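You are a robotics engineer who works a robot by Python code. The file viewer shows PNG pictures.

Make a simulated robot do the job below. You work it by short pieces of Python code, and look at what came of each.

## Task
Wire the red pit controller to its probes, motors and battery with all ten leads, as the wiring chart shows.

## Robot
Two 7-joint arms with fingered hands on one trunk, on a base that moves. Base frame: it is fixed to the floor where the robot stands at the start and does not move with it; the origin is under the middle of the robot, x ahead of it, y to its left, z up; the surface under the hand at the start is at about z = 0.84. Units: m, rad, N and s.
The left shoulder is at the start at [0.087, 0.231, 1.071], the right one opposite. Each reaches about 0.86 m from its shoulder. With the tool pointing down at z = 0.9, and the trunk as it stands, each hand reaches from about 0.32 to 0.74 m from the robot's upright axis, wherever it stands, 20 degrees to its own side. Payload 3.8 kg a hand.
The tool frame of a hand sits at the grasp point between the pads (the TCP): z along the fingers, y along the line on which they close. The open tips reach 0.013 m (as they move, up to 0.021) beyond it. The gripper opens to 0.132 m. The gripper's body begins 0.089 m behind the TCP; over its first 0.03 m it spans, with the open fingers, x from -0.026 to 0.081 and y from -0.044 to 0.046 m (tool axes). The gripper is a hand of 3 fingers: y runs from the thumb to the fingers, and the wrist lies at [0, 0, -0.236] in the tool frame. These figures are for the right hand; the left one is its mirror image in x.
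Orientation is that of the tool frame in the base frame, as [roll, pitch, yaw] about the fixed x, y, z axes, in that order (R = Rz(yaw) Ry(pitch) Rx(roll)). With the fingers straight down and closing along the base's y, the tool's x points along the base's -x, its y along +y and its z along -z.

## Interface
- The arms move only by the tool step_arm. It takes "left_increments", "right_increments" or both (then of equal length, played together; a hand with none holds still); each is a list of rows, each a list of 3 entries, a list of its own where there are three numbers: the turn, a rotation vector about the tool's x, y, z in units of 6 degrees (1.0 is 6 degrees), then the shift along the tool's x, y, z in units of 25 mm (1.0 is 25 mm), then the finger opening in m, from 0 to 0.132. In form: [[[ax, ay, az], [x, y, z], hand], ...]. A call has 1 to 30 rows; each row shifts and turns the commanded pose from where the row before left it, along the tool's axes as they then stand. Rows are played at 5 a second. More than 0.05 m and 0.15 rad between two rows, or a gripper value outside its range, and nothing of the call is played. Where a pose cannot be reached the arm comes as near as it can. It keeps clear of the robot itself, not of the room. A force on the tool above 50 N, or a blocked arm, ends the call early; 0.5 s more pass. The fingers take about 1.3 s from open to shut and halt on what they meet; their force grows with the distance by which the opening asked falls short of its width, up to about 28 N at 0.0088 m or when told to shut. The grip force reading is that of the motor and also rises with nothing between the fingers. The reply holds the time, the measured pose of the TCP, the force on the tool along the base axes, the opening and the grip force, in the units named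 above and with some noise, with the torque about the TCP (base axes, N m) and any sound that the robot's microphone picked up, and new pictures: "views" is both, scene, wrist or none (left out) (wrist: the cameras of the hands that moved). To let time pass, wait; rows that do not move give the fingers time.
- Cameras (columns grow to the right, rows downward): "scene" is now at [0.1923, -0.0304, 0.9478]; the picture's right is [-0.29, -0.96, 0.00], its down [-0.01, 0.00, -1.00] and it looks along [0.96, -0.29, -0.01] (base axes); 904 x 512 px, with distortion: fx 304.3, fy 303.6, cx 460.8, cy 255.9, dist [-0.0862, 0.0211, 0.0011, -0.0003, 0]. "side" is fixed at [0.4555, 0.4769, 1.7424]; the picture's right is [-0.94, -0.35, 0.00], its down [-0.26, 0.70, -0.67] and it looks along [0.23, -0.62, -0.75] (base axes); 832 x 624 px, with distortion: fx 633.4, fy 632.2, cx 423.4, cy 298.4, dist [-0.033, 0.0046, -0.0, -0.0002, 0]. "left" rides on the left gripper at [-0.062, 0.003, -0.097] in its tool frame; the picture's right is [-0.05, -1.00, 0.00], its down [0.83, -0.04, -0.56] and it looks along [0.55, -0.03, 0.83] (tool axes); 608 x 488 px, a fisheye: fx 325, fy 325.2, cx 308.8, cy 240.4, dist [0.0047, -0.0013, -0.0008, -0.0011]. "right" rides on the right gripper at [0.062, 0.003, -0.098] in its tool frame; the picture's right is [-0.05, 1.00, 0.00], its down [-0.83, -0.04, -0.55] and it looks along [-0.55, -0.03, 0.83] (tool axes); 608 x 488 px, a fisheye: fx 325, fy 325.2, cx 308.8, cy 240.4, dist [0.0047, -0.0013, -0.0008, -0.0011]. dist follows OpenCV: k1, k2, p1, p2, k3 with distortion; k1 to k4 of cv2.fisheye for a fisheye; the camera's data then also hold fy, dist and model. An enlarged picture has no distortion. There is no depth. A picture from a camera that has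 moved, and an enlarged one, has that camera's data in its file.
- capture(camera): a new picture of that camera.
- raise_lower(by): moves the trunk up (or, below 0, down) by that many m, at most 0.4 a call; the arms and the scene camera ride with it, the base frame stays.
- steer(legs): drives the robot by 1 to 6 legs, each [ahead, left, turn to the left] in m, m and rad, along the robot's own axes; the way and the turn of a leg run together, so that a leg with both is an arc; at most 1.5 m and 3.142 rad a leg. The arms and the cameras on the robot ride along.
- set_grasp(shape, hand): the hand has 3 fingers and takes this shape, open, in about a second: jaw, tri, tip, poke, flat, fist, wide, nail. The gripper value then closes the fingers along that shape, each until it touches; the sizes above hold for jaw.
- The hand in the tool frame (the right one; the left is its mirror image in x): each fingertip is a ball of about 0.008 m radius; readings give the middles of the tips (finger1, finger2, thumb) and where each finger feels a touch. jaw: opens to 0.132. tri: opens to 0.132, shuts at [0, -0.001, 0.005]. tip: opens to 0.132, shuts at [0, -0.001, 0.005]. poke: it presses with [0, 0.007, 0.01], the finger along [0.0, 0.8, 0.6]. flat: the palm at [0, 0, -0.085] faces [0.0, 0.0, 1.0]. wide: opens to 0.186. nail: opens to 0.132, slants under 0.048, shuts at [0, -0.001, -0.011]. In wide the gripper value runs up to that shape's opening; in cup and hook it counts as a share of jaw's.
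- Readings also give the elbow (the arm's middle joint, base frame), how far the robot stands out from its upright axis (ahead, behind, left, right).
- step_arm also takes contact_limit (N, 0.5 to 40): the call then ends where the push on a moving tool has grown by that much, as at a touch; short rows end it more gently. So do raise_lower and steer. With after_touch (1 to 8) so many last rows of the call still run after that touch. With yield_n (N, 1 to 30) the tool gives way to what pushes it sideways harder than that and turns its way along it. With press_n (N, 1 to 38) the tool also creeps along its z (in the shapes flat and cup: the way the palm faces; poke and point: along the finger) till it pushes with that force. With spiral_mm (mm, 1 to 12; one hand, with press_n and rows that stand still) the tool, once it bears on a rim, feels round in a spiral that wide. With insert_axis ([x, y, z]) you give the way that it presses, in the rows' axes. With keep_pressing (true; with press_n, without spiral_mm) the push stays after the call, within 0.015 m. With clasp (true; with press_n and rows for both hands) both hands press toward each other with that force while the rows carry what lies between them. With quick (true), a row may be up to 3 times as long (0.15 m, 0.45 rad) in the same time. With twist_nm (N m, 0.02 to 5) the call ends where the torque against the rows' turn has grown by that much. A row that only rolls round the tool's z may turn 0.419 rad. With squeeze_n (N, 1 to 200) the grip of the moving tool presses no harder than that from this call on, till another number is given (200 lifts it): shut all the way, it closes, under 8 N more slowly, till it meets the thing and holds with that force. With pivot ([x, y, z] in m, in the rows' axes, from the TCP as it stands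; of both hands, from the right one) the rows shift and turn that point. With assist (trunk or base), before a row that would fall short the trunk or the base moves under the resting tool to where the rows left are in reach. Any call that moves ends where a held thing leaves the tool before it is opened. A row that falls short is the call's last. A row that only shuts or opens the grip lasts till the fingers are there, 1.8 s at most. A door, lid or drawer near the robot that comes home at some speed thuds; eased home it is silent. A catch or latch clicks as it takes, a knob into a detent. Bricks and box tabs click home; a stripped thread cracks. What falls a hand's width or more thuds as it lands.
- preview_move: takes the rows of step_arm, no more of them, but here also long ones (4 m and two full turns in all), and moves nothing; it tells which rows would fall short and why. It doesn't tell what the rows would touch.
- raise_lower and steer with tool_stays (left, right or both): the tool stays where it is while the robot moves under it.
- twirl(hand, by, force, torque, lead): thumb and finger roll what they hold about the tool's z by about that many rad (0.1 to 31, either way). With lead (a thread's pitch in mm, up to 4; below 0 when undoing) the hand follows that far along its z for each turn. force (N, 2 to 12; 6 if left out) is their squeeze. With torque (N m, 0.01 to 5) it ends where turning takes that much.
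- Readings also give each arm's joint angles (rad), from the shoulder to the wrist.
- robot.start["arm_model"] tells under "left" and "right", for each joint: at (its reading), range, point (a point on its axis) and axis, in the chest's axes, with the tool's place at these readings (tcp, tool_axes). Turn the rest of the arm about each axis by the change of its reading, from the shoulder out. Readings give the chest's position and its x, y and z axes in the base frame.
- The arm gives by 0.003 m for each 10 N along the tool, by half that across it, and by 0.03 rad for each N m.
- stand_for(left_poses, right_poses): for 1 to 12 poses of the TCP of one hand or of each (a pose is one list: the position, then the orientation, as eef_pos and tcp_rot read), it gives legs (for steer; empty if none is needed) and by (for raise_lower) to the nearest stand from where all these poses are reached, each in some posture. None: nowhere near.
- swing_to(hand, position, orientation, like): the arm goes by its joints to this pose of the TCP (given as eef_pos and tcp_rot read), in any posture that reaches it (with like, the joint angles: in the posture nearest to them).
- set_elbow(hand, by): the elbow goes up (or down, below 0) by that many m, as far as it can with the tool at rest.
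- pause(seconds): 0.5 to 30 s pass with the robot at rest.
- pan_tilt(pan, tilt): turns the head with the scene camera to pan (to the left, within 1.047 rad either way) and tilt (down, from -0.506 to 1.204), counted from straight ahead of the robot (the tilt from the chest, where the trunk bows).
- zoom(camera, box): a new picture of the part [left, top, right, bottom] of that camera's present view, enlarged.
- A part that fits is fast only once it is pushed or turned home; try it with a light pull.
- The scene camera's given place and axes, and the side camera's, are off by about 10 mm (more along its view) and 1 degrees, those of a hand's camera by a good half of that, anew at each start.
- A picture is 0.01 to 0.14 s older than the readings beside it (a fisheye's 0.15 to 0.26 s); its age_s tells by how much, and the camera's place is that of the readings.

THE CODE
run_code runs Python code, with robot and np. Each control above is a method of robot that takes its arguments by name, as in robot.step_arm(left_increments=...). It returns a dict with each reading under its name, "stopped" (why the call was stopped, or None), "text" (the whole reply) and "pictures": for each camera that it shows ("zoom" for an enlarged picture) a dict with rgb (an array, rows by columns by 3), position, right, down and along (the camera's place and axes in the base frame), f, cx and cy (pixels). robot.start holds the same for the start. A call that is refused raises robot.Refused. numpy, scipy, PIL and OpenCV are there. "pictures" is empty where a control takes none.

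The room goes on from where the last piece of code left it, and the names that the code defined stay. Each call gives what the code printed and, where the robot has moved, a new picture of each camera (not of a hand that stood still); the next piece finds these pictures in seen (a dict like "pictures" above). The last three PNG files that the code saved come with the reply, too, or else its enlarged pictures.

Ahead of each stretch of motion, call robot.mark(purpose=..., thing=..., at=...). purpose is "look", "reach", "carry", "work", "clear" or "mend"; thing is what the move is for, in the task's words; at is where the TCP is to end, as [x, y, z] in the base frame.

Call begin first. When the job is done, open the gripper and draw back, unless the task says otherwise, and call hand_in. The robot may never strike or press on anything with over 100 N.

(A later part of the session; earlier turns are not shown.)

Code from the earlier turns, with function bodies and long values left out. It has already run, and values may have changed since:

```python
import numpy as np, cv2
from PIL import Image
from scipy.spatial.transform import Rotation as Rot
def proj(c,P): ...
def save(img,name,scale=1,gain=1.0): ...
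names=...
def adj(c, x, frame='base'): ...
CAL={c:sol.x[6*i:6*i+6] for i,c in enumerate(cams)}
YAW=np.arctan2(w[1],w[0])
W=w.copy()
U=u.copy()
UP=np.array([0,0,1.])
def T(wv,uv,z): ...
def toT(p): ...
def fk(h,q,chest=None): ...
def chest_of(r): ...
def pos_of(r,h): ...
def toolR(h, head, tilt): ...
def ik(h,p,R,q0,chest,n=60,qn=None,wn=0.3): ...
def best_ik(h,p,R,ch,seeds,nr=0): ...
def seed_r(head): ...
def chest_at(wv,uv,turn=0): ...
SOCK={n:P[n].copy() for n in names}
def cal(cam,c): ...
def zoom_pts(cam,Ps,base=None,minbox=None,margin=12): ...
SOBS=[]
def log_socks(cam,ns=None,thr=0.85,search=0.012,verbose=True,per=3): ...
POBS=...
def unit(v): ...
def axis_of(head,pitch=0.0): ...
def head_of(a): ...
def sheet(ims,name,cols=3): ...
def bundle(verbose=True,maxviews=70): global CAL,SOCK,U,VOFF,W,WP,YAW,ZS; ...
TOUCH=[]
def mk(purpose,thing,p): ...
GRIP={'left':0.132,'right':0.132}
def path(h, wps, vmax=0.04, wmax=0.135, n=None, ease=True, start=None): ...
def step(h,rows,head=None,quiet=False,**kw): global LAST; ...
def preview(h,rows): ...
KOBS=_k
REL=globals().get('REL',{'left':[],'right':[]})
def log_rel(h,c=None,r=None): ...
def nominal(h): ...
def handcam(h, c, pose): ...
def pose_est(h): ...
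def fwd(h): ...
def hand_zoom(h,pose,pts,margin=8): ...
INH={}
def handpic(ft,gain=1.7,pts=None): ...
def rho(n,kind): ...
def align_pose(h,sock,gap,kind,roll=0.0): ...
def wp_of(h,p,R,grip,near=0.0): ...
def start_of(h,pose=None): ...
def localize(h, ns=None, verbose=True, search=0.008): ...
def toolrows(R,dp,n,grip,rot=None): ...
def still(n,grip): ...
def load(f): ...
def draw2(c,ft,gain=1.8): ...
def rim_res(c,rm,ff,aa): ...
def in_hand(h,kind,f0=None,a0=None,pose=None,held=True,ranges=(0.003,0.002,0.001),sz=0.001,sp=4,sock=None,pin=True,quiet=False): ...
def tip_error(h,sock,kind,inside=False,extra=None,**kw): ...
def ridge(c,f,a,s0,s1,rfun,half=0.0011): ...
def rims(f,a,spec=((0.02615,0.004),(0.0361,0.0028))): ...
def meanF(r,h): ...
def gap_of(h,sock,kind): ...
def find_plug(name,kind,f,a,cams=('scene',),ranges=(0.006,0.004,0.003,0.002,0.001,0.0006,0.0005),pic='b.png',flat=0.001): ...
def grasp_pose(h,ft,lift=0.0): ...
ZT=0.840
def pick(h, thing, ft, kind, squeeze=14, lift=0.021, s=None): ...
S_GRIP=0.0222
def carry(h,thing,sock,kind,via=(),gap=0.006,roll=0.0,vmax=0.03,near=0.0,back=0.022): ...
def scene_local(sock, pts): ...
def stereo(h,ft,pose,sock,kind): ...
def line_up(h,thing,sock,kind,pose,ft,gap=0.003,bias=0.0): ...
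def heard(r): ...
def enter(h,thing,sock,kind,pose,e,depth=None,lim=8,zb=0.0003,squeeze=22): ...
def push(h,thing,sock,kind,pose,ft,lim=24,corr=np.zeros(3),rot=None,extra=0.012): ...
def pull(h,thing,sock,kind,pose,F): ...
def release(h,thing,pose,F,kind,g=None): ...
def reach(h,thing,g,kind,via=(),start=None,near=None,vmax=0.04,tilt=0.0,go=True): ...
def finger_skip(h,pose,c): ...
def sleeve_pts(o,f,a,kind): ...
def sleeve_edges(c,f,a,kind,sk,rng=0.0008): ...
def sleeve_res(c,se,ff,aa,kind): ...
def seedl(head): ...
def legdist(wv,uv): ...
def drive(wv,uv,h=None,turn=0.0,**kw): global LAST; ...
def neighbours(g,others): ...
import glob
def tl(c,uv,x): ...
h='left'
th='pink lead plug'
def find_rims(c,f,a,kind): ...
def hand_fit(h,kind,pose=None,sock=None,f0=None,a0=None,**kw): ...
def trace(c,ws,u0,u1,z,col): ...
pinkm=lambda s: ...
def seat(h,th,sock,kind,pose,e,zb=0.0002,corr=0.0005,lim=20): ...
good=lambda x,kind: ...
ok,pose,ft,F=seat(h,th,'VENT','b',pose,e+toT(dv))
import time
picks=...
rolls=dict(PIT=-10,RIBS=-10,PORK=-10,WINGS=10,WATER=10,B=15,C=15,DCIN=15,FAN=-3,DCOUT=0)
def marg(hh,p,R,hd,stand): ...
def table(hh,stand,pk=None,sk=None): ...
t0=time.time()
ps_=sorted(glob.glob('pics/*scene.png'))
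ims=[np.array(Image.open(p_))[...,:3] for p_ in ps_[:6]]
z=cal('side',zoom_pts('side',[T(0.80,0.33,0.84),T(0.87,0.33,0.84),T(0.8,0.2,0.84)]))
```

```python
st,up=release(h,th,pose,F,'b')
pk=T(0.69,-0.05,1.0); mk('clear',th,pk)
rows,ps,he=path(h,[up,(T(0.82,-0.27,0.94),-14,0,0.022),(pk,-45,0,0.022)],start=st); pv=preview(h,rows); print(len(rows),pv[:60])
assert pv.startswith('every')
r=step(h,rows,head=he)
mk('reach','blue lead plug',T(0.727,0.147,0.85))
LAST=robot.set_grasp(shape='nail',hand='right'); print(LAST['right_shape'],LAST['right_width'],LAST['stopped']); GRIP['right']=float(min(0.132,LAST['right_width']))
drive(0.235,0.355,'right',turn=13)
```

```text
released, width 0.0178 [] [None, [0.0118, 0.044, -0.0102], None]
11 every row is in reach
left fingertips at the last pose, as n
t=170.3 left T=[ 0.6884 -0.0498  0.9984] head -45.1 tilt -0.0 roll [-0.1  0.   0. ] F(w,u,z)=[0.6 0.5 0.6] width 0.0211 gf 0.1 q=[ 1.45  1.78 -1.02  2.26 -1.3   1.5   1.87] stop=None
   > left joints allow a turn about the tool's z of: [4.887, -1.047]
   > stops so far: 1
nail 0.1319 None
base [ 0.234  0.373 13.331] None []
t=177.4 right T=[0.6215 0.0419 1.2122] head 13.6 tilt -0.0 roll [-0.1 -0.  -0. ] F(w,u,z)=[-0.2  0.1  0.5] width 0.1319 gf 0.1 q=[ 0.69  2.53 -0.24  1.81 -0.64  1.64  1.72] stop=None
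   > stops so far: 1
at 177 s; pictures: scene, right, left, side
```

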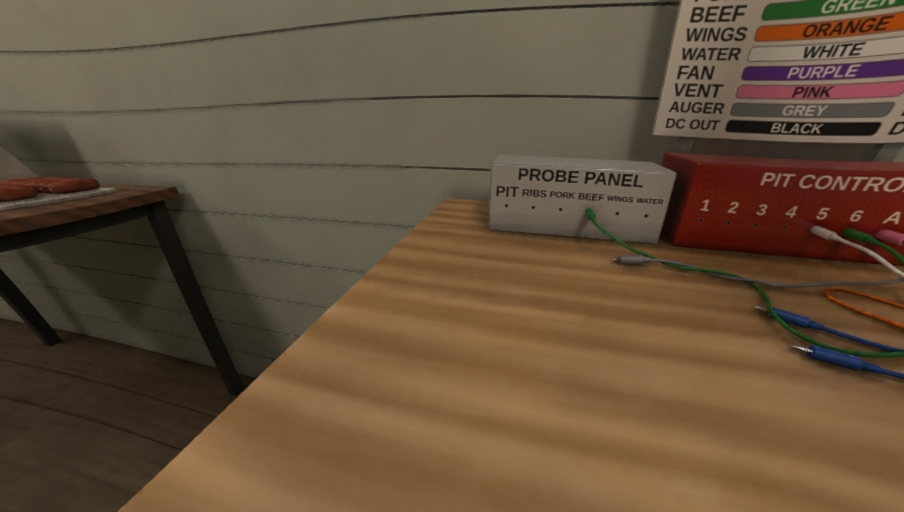

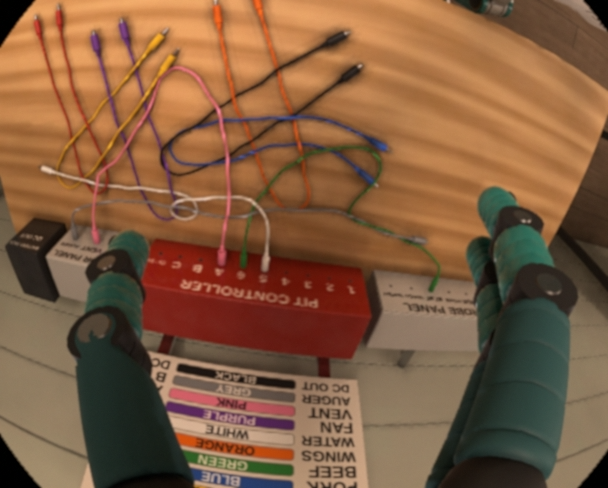

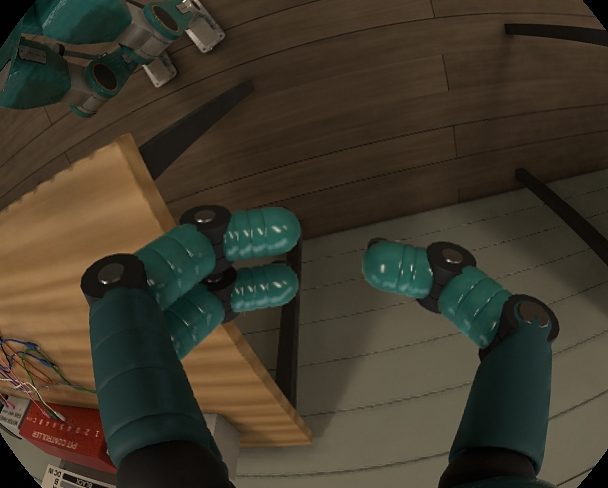

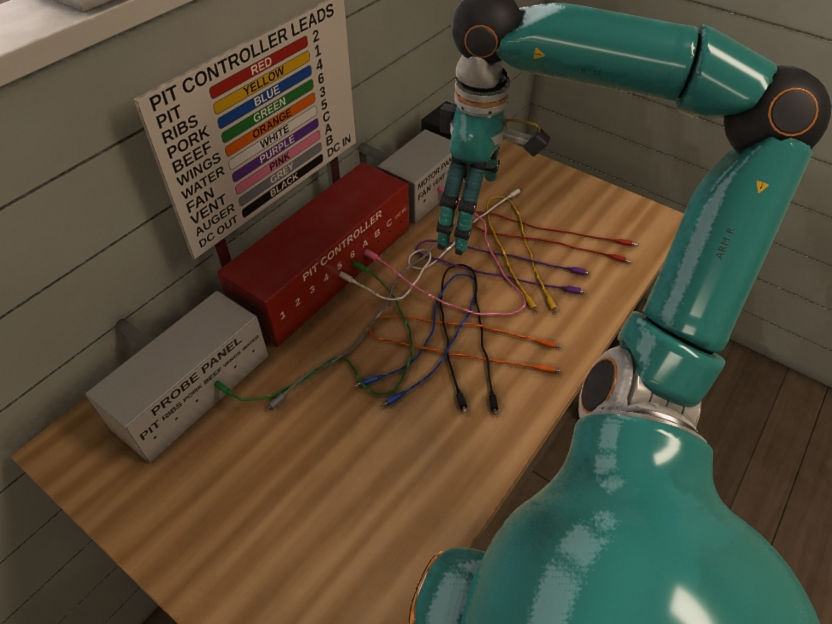

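```python
h='right'
mk('look','leads and sockets',pos_of(LAST,h))
LAST=robot.pan_tilt(pan=-0.65,tilt=0.45)
log_rel('right'); print(len(REL['left']),len(REL['right']))
NOM={k:nominal(k) for k in('left','right')}; print(NOM['right'][0],CAL['right']*1e3,CAL['left']*1e3)
free=[n for n in names if n not in('BEEF','6','AUGER','5','A','VENT')]
o1=log_socks('scene',free); o2=log_socks('right',free,thr=0.8)
b2=find_plug('b2','s',T(0.74,0.163,ZT+0.0055),axis_of(55),cams=('scene','side'),ranges=(0.005,0.004,0.003,0.002,0.001,0.0006),pic='a.png')
b1=find_plug('b1','s',T(0.68,0.17,ZT+0.0055),axis_of(75),cams=('scene','side'),ranges=(0.005,0.004,0.003,0.002,0.001,0.0006),pic='b.png')
z=cal('scene',zoom_pts('scene',[T(0.66,0.2,0.84),T(0.77,0.2,0.84),T(0.66,0.1,0.84),T(0.76,0.1,0.84)])); save(z['rgb'],'c.png',1,1.4)
```

```text
35 4
[ 0.0622  0.0029 -0.0978] [ 0.7285 -3.7404 -0.7957 -5.8371 -2.2305  6.4697] [-6.2013 -4.0768 -4.0174 -4.7125 -4.47   -2.1772]
scene PIT(-2.1,0.1|0.99) RIBS(-2.1,0.1|0.99) PORK(-2.0,-0.0|0.99) WINGS(-2.0,-0.0|0.99) WATER(-2.0,-0.1|0.99) 1(-1.9,-0.2|0.98) 2(-1.9,-0.3|0.97) 3(-1.8,-0.3|0.98) 4(-1.9,-0.4|0.98) B(-1.8,-0.6|0.98) C(-1.7,-0.6|0.99) DCIN(-1.7,-0.7|0.99) FAN(-1.6,-0.9|0.99) DCOUT(-1.5,-1.2|0.91)
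right RIBS(0.3,-1.0|0.99) PORK(0.1,-1.0|0.99) WINGS(-0.2,-0.9|0.99) WATER(-0.3,-1.0|0.99) 1(-0.6,-1.1|0.99) 2(-0.7,-1.1|0.99) 3(-0.9,-0.9|0.99) 4(-1.0,-1.1|0.99) B(-1.6,-1.0|0.99) C(-1.7,-1.0|0.99) DCIN(-1.9,-1.0|0.99) DCOUT(-3.7,-1.2|0.85)
b2 f(T)=[0.7377 0.1617 0.8459] head 59.3 pitch -0.3 n=105 rms=0.05
b1 f(T)=[0.6806 0.1677 0.846 ] head 71.9 pitch -0.3 n=108 rms=0.09
at 179 s; pictures: scene, side, a.png, b.png, c.png
```

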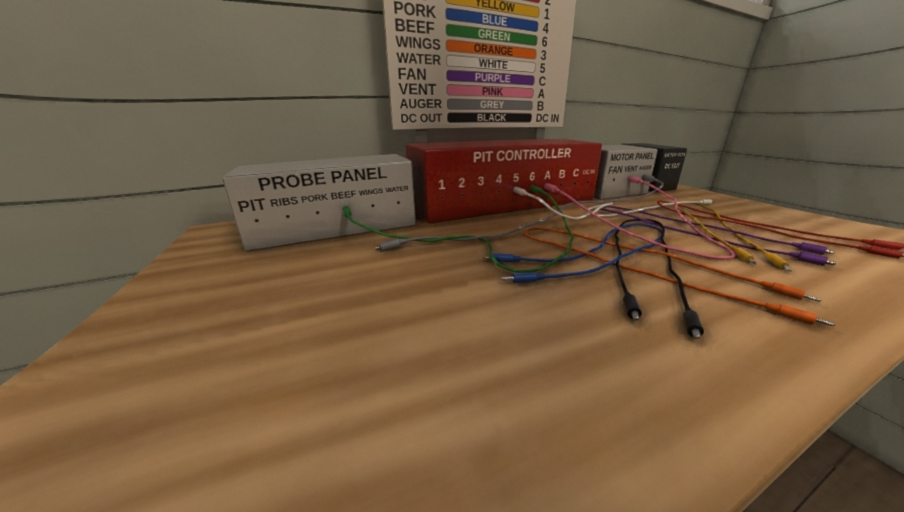

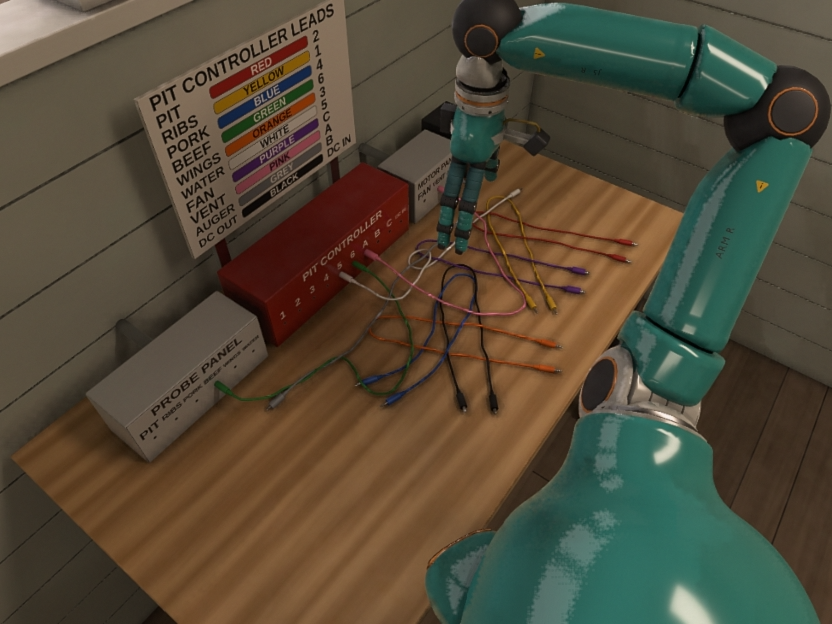

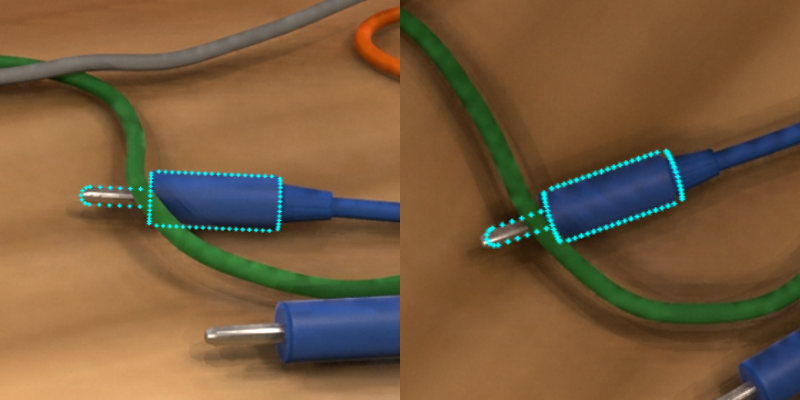

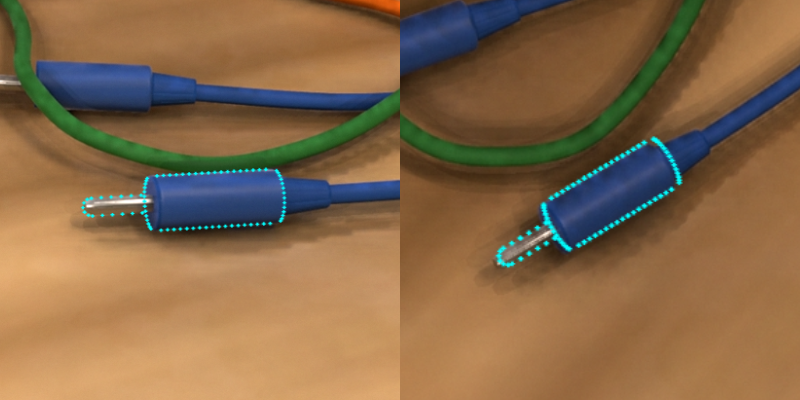

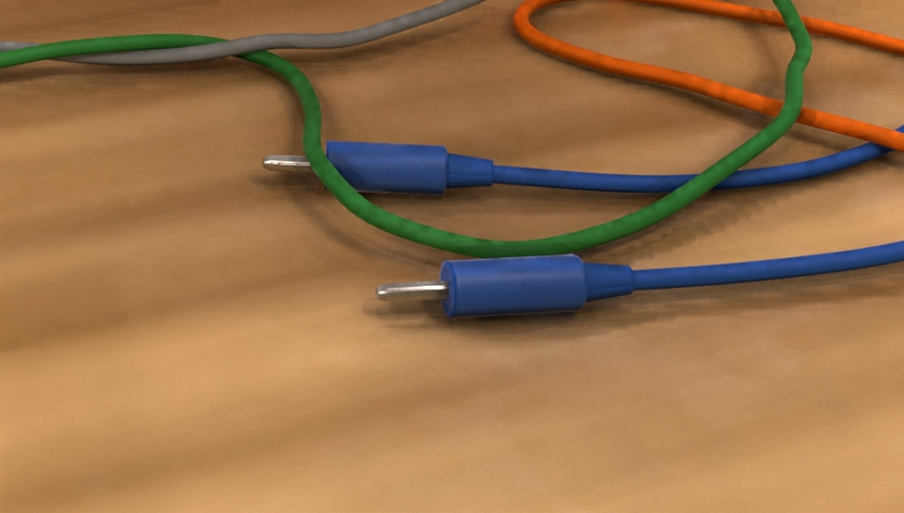

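```python
import copy
BK=copy.deepcopy(dict(CAL=CAL,SOCK=SOCK,W=W,U=U,YAW=YAW,WP=WP,ZS=ZS))
t0=time.time(); bundle(); print(time.time()-t0)
print({n:np.round(toT(SOCK[n]-BK['SOCK'][n])*1e3,1).tolist() for n in('PIT','WATER','1','5','DCIN','DCOUT')})
o1=log_socks('scene',free); o2=log_socks('right',free,thr=0.8)
del SOBS[-(len(o1)+len(o2)):]
def cord3d(pts,mask,cams=('scene','side'),zr=(0.001,0.02),res=0.0005,half=0.05):
    cs=[cal(c_,zoom_pts(c_,pts)) for c_ in cams]; P_=toT(np.array(pts)); ws=np.arange(P_[:,0].min(),P_[:,0].max(),res); us=np.arange(P_[:,1].min(),P_[:,1].max(),res); zs=np.arange(*zr,res)
    A,B,C=np.meshgrid(ws,us,zs+ZT,indexing='ij'); Q=A.reshape(-1,1)*W+B.reshape(-1,1)*U+C.reshape(-1,1)*UP; ok=np.ones(len(Q),bool)
    for c in cs:
        uv=np.round(proj(c,Q)).astype(int); m=mask(c['rgb'].astype(float).reshape(-1,3)).reshape(c['rgb'].shape[:2]); ins=(uv[:,0]>=0)&(uv[:,0]<m.shape[1])&(uv[:,1]>=0)&(uv[:,1]<m.shape[0]); k=np.zeros(len(Q),bool); k[ins]=m[uv[ins,1],uv[ins,0]]; ok&=k
    return Q[ok]
greenm=lambda s:(s[:,1]>s[:,0]*1.25)&(s[:,1]>s[:,2]*1.3)
Gp=cord3d([T(0.66,0.19,0.84),T(0.79,0.19,0.84),T(0.66,0.07,0.84),T(0.79,0.07,0.84)],greenm)
for nm,g_ in(('b2',b2),('b1',b1)):
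    a=axis_of(head_of(g_['a'])[0]); l=np.cross(UP,a); x_=(Gp-g_['f'])@a; y_=(Gp-g_['f'])@l; z_=Gp[:,2]-ZT
    print(nm)
    for xx in np.arange(0.004,-0.05,-0.005):
        for sg in(1,-1):
            m=(abs(x_-xx)<0.001)&(y_*sg>0)&(abs(y_)<0.06)
            if m.sum()>5: print('  x %.0f y %.1f..%.1f z %.1f'%(xx*1e3,np.percentile(y_[m],5)*1e3,np.percentile(y_[m],95)*1e3,np.median(z_[m])*1e3))
```

```text
rms 0.45 max 3.4  yaw -16.532 WP 0.9069(0.6) ZS 0.8851(1.0)
scene [12.4  7.8  5.1  7.1  7.4  5. ] +- [0.9 0.7 0.9 1.2 0.7 0.4]
side [-4.5  1.1 -3.7 -5.  13.6  3.1] +- [1.7 1.5 1.7 1.1 1.1 1. ]
right [ 0.9 -6.2 -0.  -7.7 -2.2  6.1] +- [1.  1.4 1.5 2.3 0.9 1.1]
left [-8.7 -5.3 -4.6 -7.6 -3.1 -0.9] +- [0.8 1.  0.9 2.8 1.4 1.3]
6.001733303070068
{'PIT': [-2.8, -2.3, 0.3], 'WATER': [-2.8, -1.6, 0.3], '1': [-2.7, -1.4, 0.3], '5': [-2.7, -0.9, 0.3], 'DCIN': [-2.7, -0.4, 0.3], 'DCOUT': [-2.7, 0.4, 0.3]}
scene PIT(-0.2,-0.1|0.99) RIBS(-0.2,-0.1|0.99) PORK(-0.2,-0.1|0.99) WINGS(-0.2,-0.1|0.99) WATER(-0.2,-0.1|0.99) 1(-0.2,-0.2|0.98) 2(-0.2,-0.2|0.98) 3(-0.1,-0.1|0.98) 4(-0.3,-0.2|0.97) B(-0.3,-0.2|0.98) C(-0.2,-0.2|0.99) DCIN(-0.3,-0.2|0.99) FAN(-0.2,-0.2|0.99) DCOUT(-0.3,-0.3|0.91)
right RIBS(0.6,-0.4|0.99) PORK(0.5,-0.4|0.99) WINGS(0.3,-0.3|0.99) WATER(0.3,-0.3|0.99) 1(0.2,-0.4|0.99) 2(0.1,-0.4|0.99) 3(-0.0,-0.4|0.99) 4(-0.1,-0.5|0.99) B(-0.5,-0.5|0.99) C(-0.5,-0.5|0.99) DCIN(-0.5,-0.5|0.99) DCOUT(-1.2,-0.5|0.84)
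b2
  x 4 y 0.5..14.1 z 15.5
  x 4 y -44.1..-2.7 z 8.5
  x -1 y 1.4..24.5 z 9.5
  x -1 y -10.3..-0.4 z 2.5
  x -6 y 14.1..31.1 z 9.0
  x -11 y 24.0..34.9 z 8.5
  x -16 y 28.2..37.1 z 8.0
  x -21 y 30.3..38.5 z 7.0
  x -26 y 32.1..39.7 z 6.5
  x -31 y 32.8..40.0 z 6.0
  x -36 y 33.2..39.6 z 6.0
  x -41 y 32.1..38.4 z 5.5
  x -46 y 29.5..35.6 z 5.0
b1
  x 4 y -26.7..-16.3 z 8.0
  x -1 y -22.6..-13.4 z 7.0
  x -6 y -19.5..-11.5 z 6.5
  x -11 y -17.4..-10.0 z 6.0
  x -16 y -15.8..-9.5 z 6.0
  x -21 y -15.9..-9.8 z 5.5
  x -26 y -17.3..-11.4 z 5.0
  x -31 y -18.9..-13.0 z 4.5
  x -36 y -20.9..-15.1 z 4.5
  x -41 y -22.9..-17.3 z 4.5
  x -46 y -25.6..-19.6 z 5.0
at 179 s; pictures: 1678_zoom.png, 1680_zoom.png, 1682_zoom.png
```

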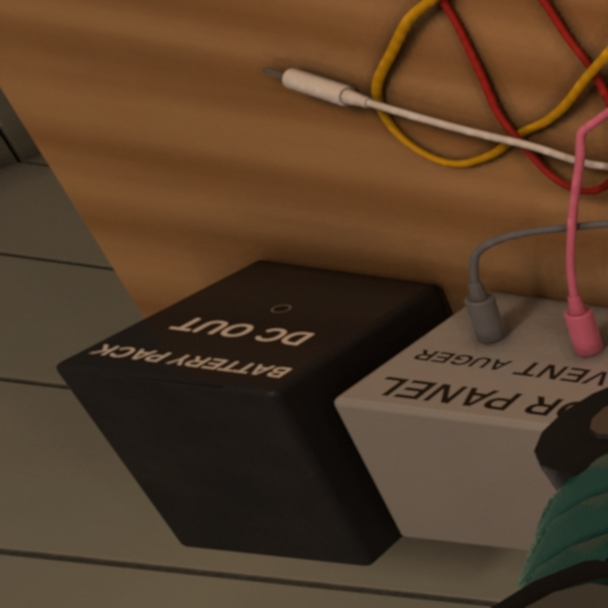

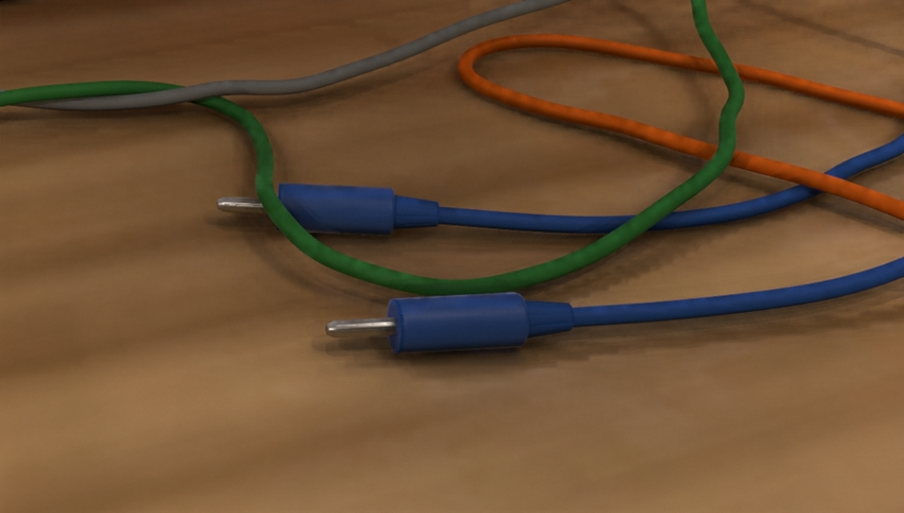

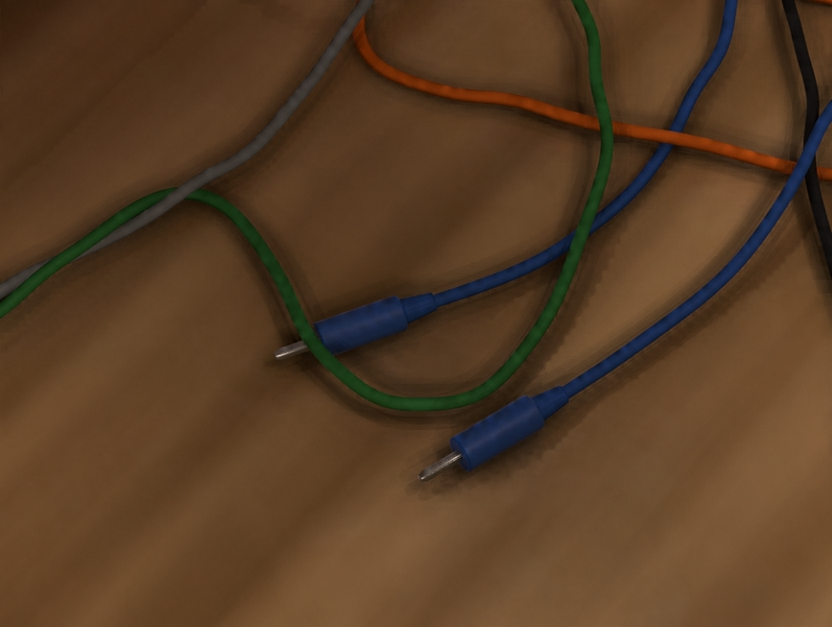

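```python
NEW=copy.deepcopy(dict(CAL=CAL,SOCK=SOCK,W=W,U=U,YAW=YAW,WP=WP,ZS=ZS))
from collections import Counter
print(Counter(k[0] for k in KOBS),Counter((o[0]) for o in POBS),TOUCH,Counter(o[0] for o in SOBS))
def ring(c,p,r,n=40):
    v=unit(p-c['position']); e1=unit(np.cross(v,[0.3,0.5,0.8])); e2=np.cross(v,e1); D=np.linalg.norm(p-c['position']); rr=r*np.sqrt(1-(r/D)**2)
    return np.array([p-v*r*r/D+rr*(np.cos(t)*e1+np.sin(t)*e2) for t in np.linspace(0,2*np.pi,n,endpoint=False)])
ims=[]
for hh in('left','right'):
    pose=pose_est(hh); tp=np.array(LAST[hh+'_fingertips'])
    for grp in ([tp] if hh=='left' else [tp[:2],tp[2:]]):
        P_=pose[0]+grp@pose[1].T; CAL=BK['CAL']; z=hand_zoom(hh,pose,list(P_),margin=34); raw=dict(z); im=np.clip(z['rgb']*1.7,0,255).astype(np.uint8).copy()
        for CC,col in((BK['CAL'],(0,255,255)),(NEW['CAL'],(255,0,255))):
            CAL=CC; c=handcam(hh,raw,pose) if False else None
            base=dict(raw); 
            p_,R_=NOM[hh]; base['position']=pose[0]+pose[1]@p_; base['right'],base['down'],base['along']=R_@pose[1].T; c=adj(base,CC[hh])
            for q_ in P_:
                for u_ in proj(c,ring(c,q_,0.008)): cv2.circle(im,(int(u_[0]*16),int(u_[1]*16)),20,col,-1,cv2.LINE_AA,4)
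        ims.append(im)
CAL=NEW['CAL']; sheet(ims,'a.png')
```

```text
Counter() Counter({'side': 13, 'scene': 13, 'left': 7, 'right': 6}) [] Counter({'scene': 121, 'side': 59, 'right': 46, 'left': 35})
at 179 s; pictures: a.png
```

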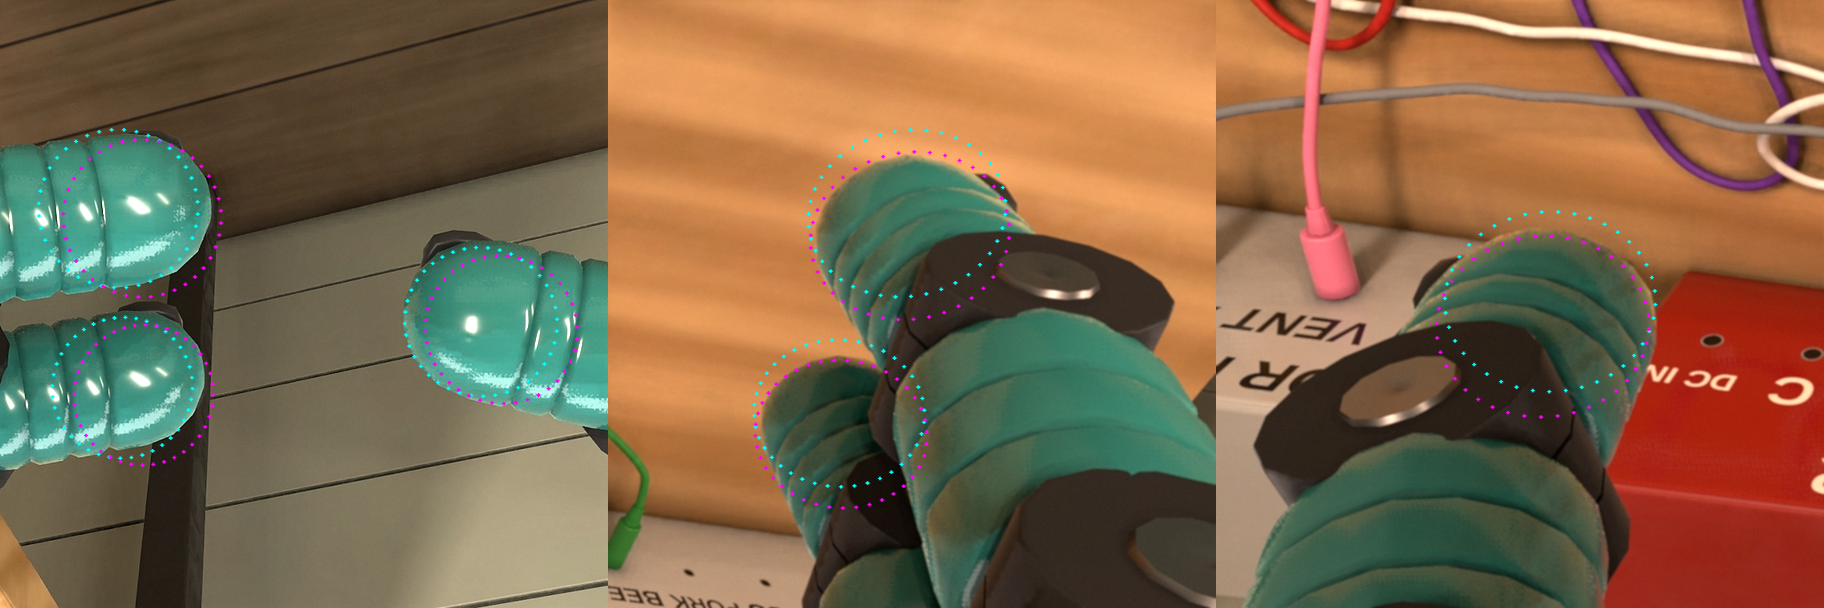

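```python
CAL=copy.deepcopy(NEW['CAL']); CAL['left']=BK['CAL']['left'].copy()
b2=find_plug('b2','s',b2['f'],b2['a'],cams=('scene','side'),ranges=(0.003,0.002,0.001,0.0006),pic=None)
b1=find_plug('b1','s',b1['f'],b1['a'],cams=('scene','side'),ranges=(0.003,0.002,0.001,0.0006),pic=None)
th='blue lead plug'; h='right'
ft=reach(h,th,b2,'s',via=[(T(0.68,0.10,1.02),42,0,0.05)],near=60,o=0.018,off=-b2['a']*0.005+UP*0.003)
```

```text
b2 f(T)=[0.7365 0.1612 0.8454] head 59.5 pitch -0.0 n=111 rms=0.04
b1 f(T)=[0.6791 0.1675 0.8457] head 71.9 pitch -0.1 n=120 rms=0.06
11 every row is in reach | sim (np.float64(0.0), np.float64(0.05))
t=181.5 right T=[0.7197 0.1403 0.8518] head 62.1 tilt -0.1 roll [-0. -0. -0.] F(w,u,z)=[-0.3  0.1 -1.2] width 0.0199 gf 1.4 q=[-0.84  2.51  0.6   1.85 -1.13  0.77  1.34] stop=None
   > right joints allow a turn about the tool's z of: [1.571, -4.363]
   > stops so far: 1
in hand f [-27.2  -3.4   6.1] yaw -2.6 pitch -0.1 tip [-41.1  -4.    6.1] n 59 rms 0.02 sleeve 10 rims [(26.1, -0.514), (36.15, -0.043)]
f(T)=[0.7361 0.1619 0.8458] head 59.5 pitch -0.3 n=59 rms=0.02
at 181 s; pictures: scene, right, side, a.png
```

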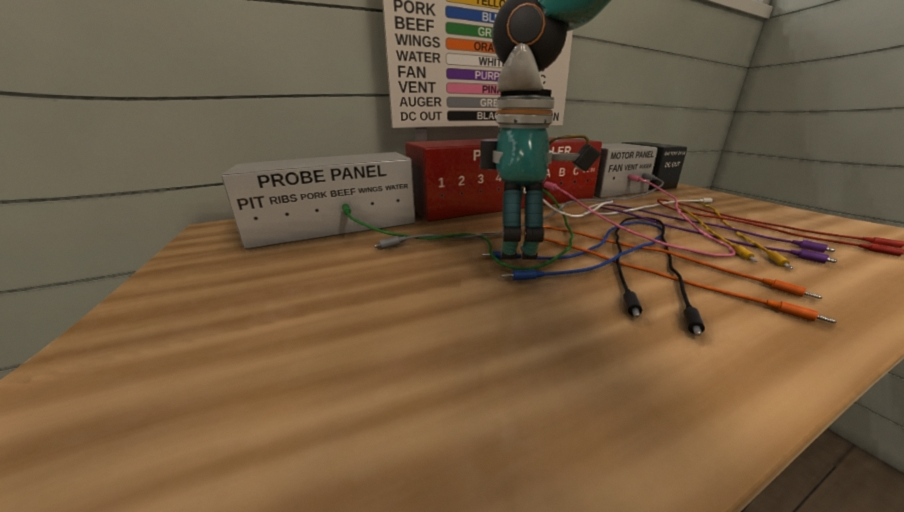

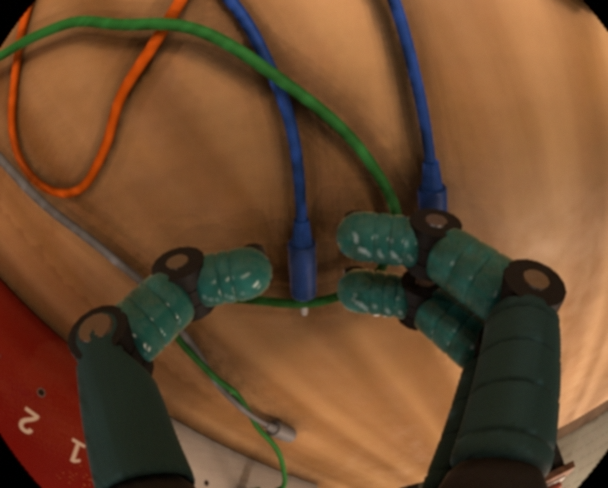

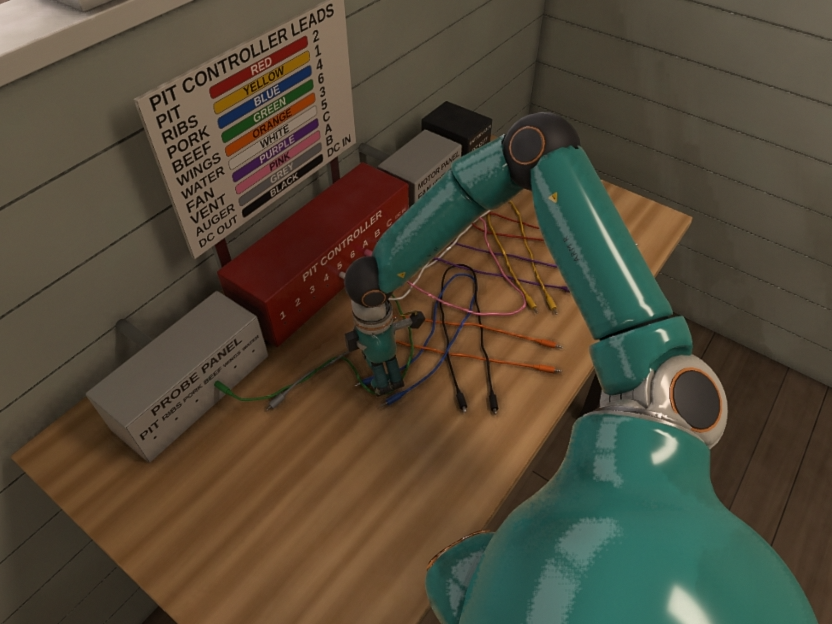

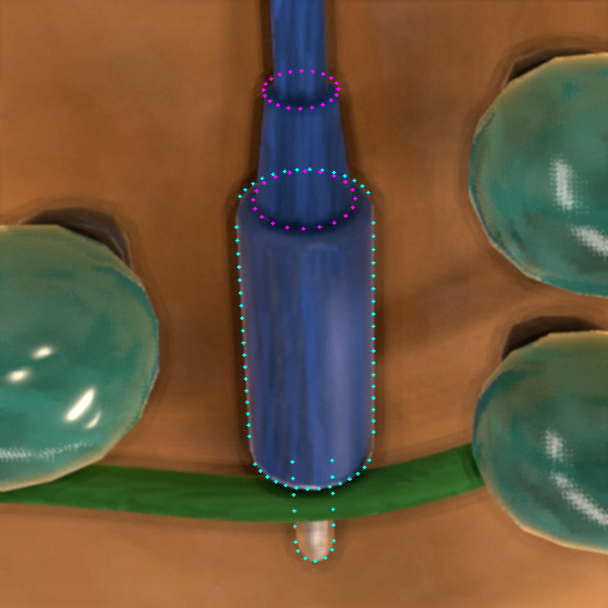

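```python
pose=pose_est(h); tp=np.array(LAST[h+'_fingertips']); print(tp); P_=pose[0]+tp@pose[1].T
z=hand_zoom(h,pose,list(P_),margin=34); im=np.clip(z['rgb']*1.5,0,255).astype(np.uint8).copy()
for q_ in P_:
    for u_ in proj(z,ring(z,q_,0.008)): cv2.circle(im,(int(u_[0]*16),int(u_[1]*16)),20,(0,255,255),-1,cv2.LINE_AA,4)
save(im,'a.png',1.5)
INH[h]=(np.array([-0.0225,-0.003,-0.008]),unit([-1,-0.044,0]))
for sk,ro in(('4',-12),('PORK',-9),('WINGS',9)):
    p_,R_=align_pose(h,sk,-0.014,'s',ro); e_=wp_of(h,p_,R_,0.0); st=start_of(h)
    rows,ps,he=path(h,[(st[0]+UP*0.06,50,0,0),(p_-W*0.05,)+e_[1:],e_],start=st); print(sk,preview(h,rows).split('\n')[0][:400])
```

```text
[[ 0.0124  0.0166 -0.0113]
 [-0.0125  0.0172 -0.0114]
 [-0.0002 -0.0201 -0.0122]]
4 right hand would fall short: row 10, 11 (row 10: joint 1, 2 at its end (1 is at the shoulder); short by 0.039 m and 0.0 rad; another posture of the arm reaches the last pose; with assist the robot looks for a place from which the rows are in reach)
PORK right hand would fall short: row 6, 7, 8, 9, 10, 11, 12 (row 6: joint 1, 2 at its end (1 is at the shoulder); short by 0.014 m and 0.035 rad; another posture of the arm reaches the last pose; with assist the robot looks for a place from which the rows are in reach)
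WINGS right hand would fall short: row 7, 8, 9, 10, 11 (row 7: joint 1, 2 at its end (1 is at the shoulder); short by 0.008 m and 0.035 rad; another posture of the arm reaches the last pose; with assist the robot looks for a place from which the rows are in reach)
at 181 s; pictures: scene, side, a.png
```

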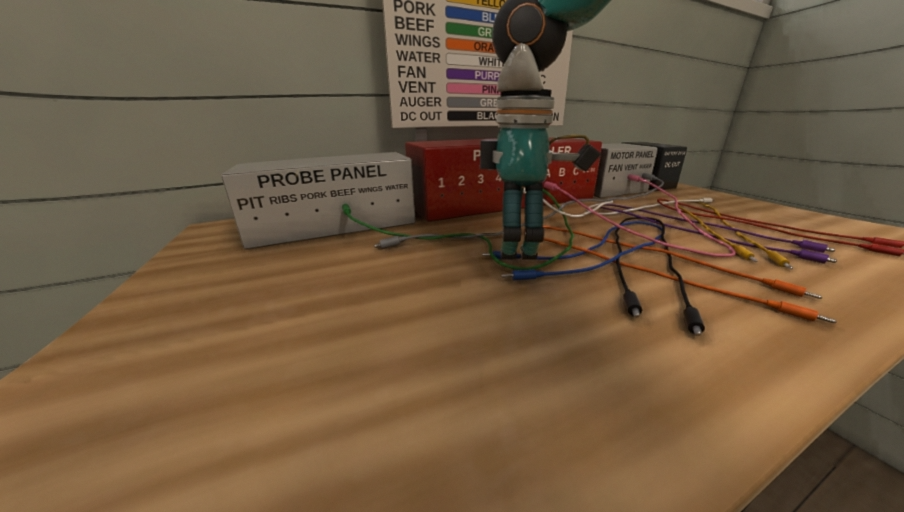

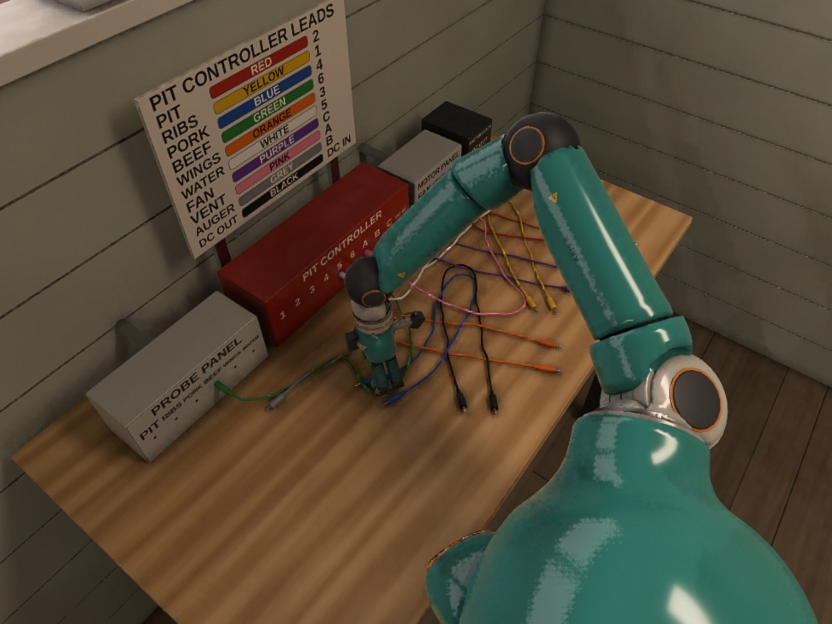

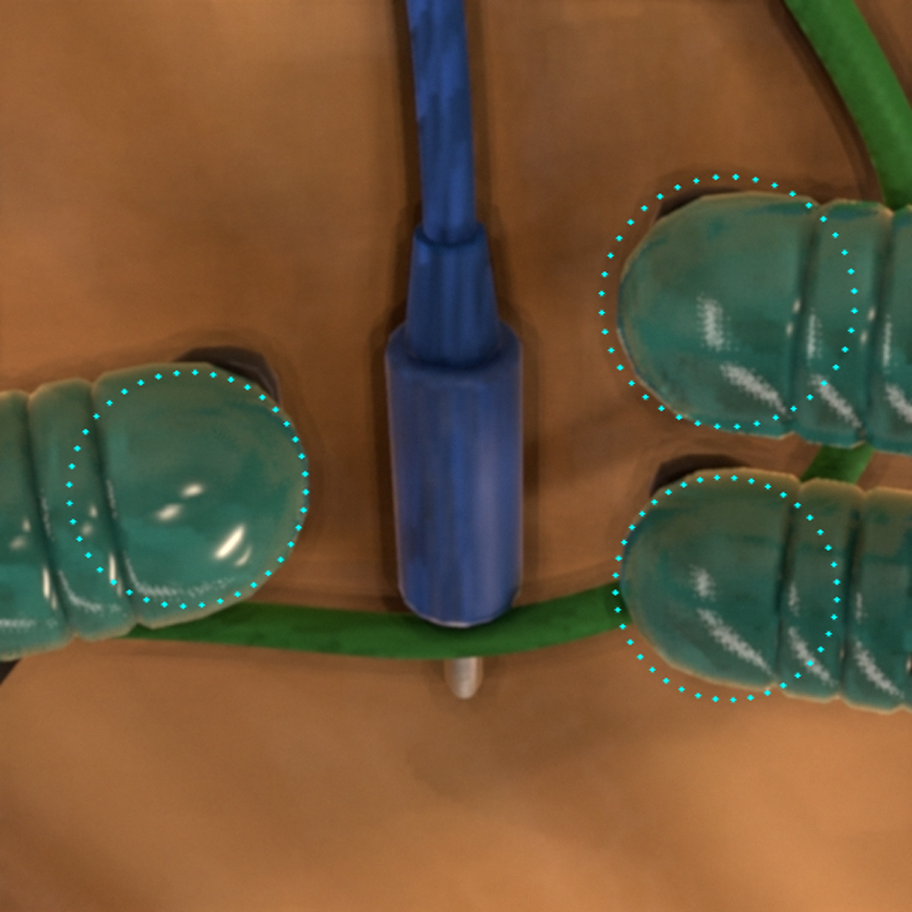

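```python
q=np.array(LAST[h+'_joint angles']); ch=chest_of(LAST); p,R,pts,_=fk(h,q,ch); print(toT(pts[3]),toT(np.array(LAST['right_elbow'])))
for sg in(1,-1):
    qq=q.copy()
    for i in range(28):
        pp,RR,pts,axs=fk(h,qq,ch); J=np.vstack([np.cross(axs,pp-pts).T,axs.T]); n_=np.linalg.svd(J)[2][-1]; n_*=np.sign(n_[0])*sg; qq=qq+n_*0.16
        for _ in range(3):
            pp,RR,pts,axs=fk(h,qq,ch); J=np.vstack([np.cross(axs,pp-pts).T,axs.T]); qq=qq+np.linalg.pinv(J)@np.concatenate([p-pp,Rot.from_matrix(R@RR.T).as_rotvec()])
        if i%2: print(sg,np.round(qq,2),np.round(toT(pts[3]),3))
        if sg<0 and i>5: break
```

```text
[ 0.5598 -0.0031  1.2962] [ 0.5587 -0.0038  1.2944]
1 [-0.74  2.61  0.43  1.85 -0.97  0.65  1.24] [0.563 0.026 1.316]
1 [-0.68  2.72  0.29  1.86 -0.77  0.56  1.1 ] [0.566 0.056 1.331]
1 [-0.64  2.82  0.19  1.86 -0.55  0.49  0.94] [0.568 0.085 1.34 ]
1 [-0.63  2.9   0.11  1.86 -0.33  0.45  0.75] [0.569 0.11  1.345]
1 [-0.62  2.98  0.04  1.86 -0.09  0.44  0.56] [0.569 0.133 1.347]
1 [-0.62  3.06 -0.03  1.86  0.14  0.44  0.36] [0.57  0.156 1.347]
1 [-0.62  3.06 -0.03  1.86  0.14  0.44  0.36] [0.57  0.156 1.347]
1 [-0.62  3.06 -0.03  1.86  0.14  0.44  0.36] [0.57  0.156 1.347]
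1 [-0.62  3.06 -0.03  1.86  0.14  0.44  0.36] [0.57  0.156 1.347]
1 [-0.62  3.06 -0.03  1.86  0.14  0.44  0.36] [0.57  0.156 1.347]
1 [-0.62  3.06 -0.03  1.86  0.14  0.44  0.36] [0.57  0.156 1.347]
1 [-0.62  3.06 -0.03  1.86  0.14  0.44  0.36] [0.57  0.156 1.347]
1 [-0.62  3.06 -0.03  1.86  0.14  0.44  0.36] [0.57  0.156 1.347]
1 [-0.62  3.06 -0.03  1.86  0.14  0.44  0.36] [0.57  0.156 1.347]
-1 [-0.98  2.43  0.81  1.84 -1.26  0.88  1.4 ] [ 0.556 -0.026  1.274]
-1 [-1.15  2.37  1.03  1.83 -1.36  0.97  1.43] [ 0.552 -0.044  1.253]
-1 [-1.33  2.34  1.26  1.83 -1.44  1.06  1.45] [ 0.548 -0.056  1.233]
at 181 s; pictures: none, as the robot has not moved
```

```python
pH=T(0.70,0.12,0.95); RH=toolR(h,62,0)
qa,er,mg,_=ik(h,pH,RH,q,ch,qn=q); print(np.round(qa,2),er,mg)
pE=pos_of(LAST,h)+UP*0.075
for seed in ([1.8,1.5,-1.9,1.85,-1.3,1.0,1.2],[2.0,1.3,-2.2,1.85,-1.2,0.8,1.0],[1.6,1.4,-1.6,1.85,-1.4,1.2,1.4]):
    qb,er,mg,el=ik(h,pE,RH,seed,ch,qn=np.array(seed)); print(np.round(qb,2),round(er,4),round(mg,2),toT(el))
    for t in np.linspace(0,1,9):
        pp,RR,pts,_=fk(h,qa+(qb-qa)*t,ch); print('   ',np.round(toT(pp),3),np.round(toT(RR[:,2]),2),np.round(toT(pts[3]),2))
```

```text
[-0.53  2.26  0.61  1.97 -1.15  1.09  1.34] 1.7731207824267982e-16 0.30356404039057816
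[ 1.97  1.59 -1.86  2.03 -1.39  1.21  1.48] 0.0 0.49 [ 0.5414 -0.0783  1.2625]
    [0.7  0.12 0.95] [ 0.  0. -1.] [ 0.5  -0.06  1.31]
    [0.71  0.07  0.967] [ 0.06 -0.01 -1.  ] [ 0.47 -0.09  1.31]
    [0.711 0.04  0.968] [ 0.09  0.01 -1.  ] [ 0.45 -0.11  1.3 ]
    [0.71  0.031 0.957] [ 0.09  0.06 -0.99] [ 0.44 -0.13  1.28]
    [0.71  0.044 0.94 ] [ 0.07  0.12 -0.99] [ 0.45 -0.13  1.25]
    [0.711 0.071 0.925] [ 0.04  0.15 -0.99] [ 0.47 -0.13  1.23]
    [0.713 0.103 0.916] [ 0.    0.15 -0.99] [ 0.49 -0.12  1.23]
    [0.715 0.129 0.916] [-0.02  0.1  -1.  ] [ 0.52 -0.1   1.24]
    [0.72  0.14  0.927] [ 0.  0. -1.] [ 0.54 -0.08  1.26]
[ 2.28  1.53 -2.24  2.02 -1.32  1.08  1.45] 0.0 0.32 [ 0.543  -0.0613  1.2957]
    [0.7  0.12 0.95] [ 0.  0. -1.] [ 0.5  -0.06  1.31]
    [0.711 0.067 0.965] [ 0.06  0.   -1.  ] [ 0.47 -0.09  1.31]
    [0.712 0.038 0.963] [ 0.09  0.05 -0.99] [ 0.45 -0.11  1.3 ]
    [0.711 0.037 0.946] [ 0.09  0.12 -0.99] [ 0.44 -0.13  1.27]
    [0.711 0.06  0.925] [ 0.06  0.19 -0.98] [ 0.45 -0.14  1.24]
    [0.711 0.096 0.909] [ 0.01  0.23 -0.97] [ 0.48 -0.13  1.23]
    [0.71  0.13  0.903] [-0.03  0.21 -0.98] [ 0.51 -0.11  1.23]
    [0.712 0.147 0.908] [-0.04  0.13 -0.99] [ 0.53 -0.09  1.26]
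    [0.72  0.14  0.927] [ 0.  0. -1.] [ 0.54 -0.06  1.3 ]
[ 1.71  1.6  -1.54  2.03 -1.43  1.3   1.49] 0.0 0.48 [ 0.5407 -0.0873  1.2379]
    [0.7  0.12 0.95] [ 0.  0. -1.] [ 0.5  -0.06  1.31]
    [0.709 0.074 0.967] [ 0.06 -0.02 -1.  ] [ 0.47 -0.09  1.31]
    [0.71  0.043 0.97 ] [ 0.08 -0.01 -1.  ] [ 0.45 -0.11  1.3 ]
    [0.709 0.032 0.962] [ 0.08  0.03 -1.  ] [ 0.44 -0.12  1.28]
    [0.708 0.039 0.948] [ 0.07  0.07 -0.99] [ 0.45 -0.13  1.26]
    [0.71  0.061 0.933] [ 0.04  0.11 -0.99] [ 0.46 -0.13  1.23]
    [0.712 0.09  0.923] [ 0.01  0.11 -0.99] [ 0.49 -0.13  1.22]
    [0.715 0.119 0.921] [-0.01  0.08 -1.  ] [ 0.52 -0.11  1.22]
    [0.72  0.14  0.927] [ 0.  0. -1.] [ 0.54 -0.09  1.24]
at 181 s; pictures: none, as the robot has not moved
```

```python
g=0.016; mid=ft['ft']-ft['at']*S_GRIP; dy=mid[1]+0.0013; mk('reach',th,ft['f']-ft['a']*S_GRIP-UP*0.008)
rows=[[[0,0,0],[0,dy/0.05,0.0115/0.05],g]]*2+still(1,g)+[[[0,0,0],[mid[0]/0.05,0,0],g]]*2+still(2,g)
r=step(h,rows,press_n=3)
x=in_hand(h,'s',np.array([-0.0222,-0.002,-0.008]),ft['at'],held=False); save(draw2(x['cs'][0],x),'a.png')
```

```text
t=183.4 right T=[0.7232 0.1423 0.8369] head 62.1 tilt -0.1 roll [-0. -0. -0.] F(w,u,z)=[-0.3 -1.4  2.6] width 0.0165 gf 0.0 q=[-0.88  2.55  0.61  1.82 -1.13  0.73  1.34] stop=None
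   > left_mean force: [0.15, -0.18, 0.5]
   > right_mean force: [-0.63, -1.09, 3.08]
   > right_touch: [[0.0114, 0.0161, -0.0028], [-0.0124, 0.0158, -0.0035], [0.0002, -0.017, -0.0025]]
   > right joints allow a turn about the tool's z of: [1.571, -4.363]
   > stops so far: 1
in hand f [-22.8  -2.1 -10. ] yaw -2.2 pitch -0.1 tip [-36.7  -2.6 -10. ] n 56 rms 0.02 sleeve 10 rims [(26.05, -0.521), (36.2, -0.042)]
at 183 s; pictures: scene, right, side, a.png
```

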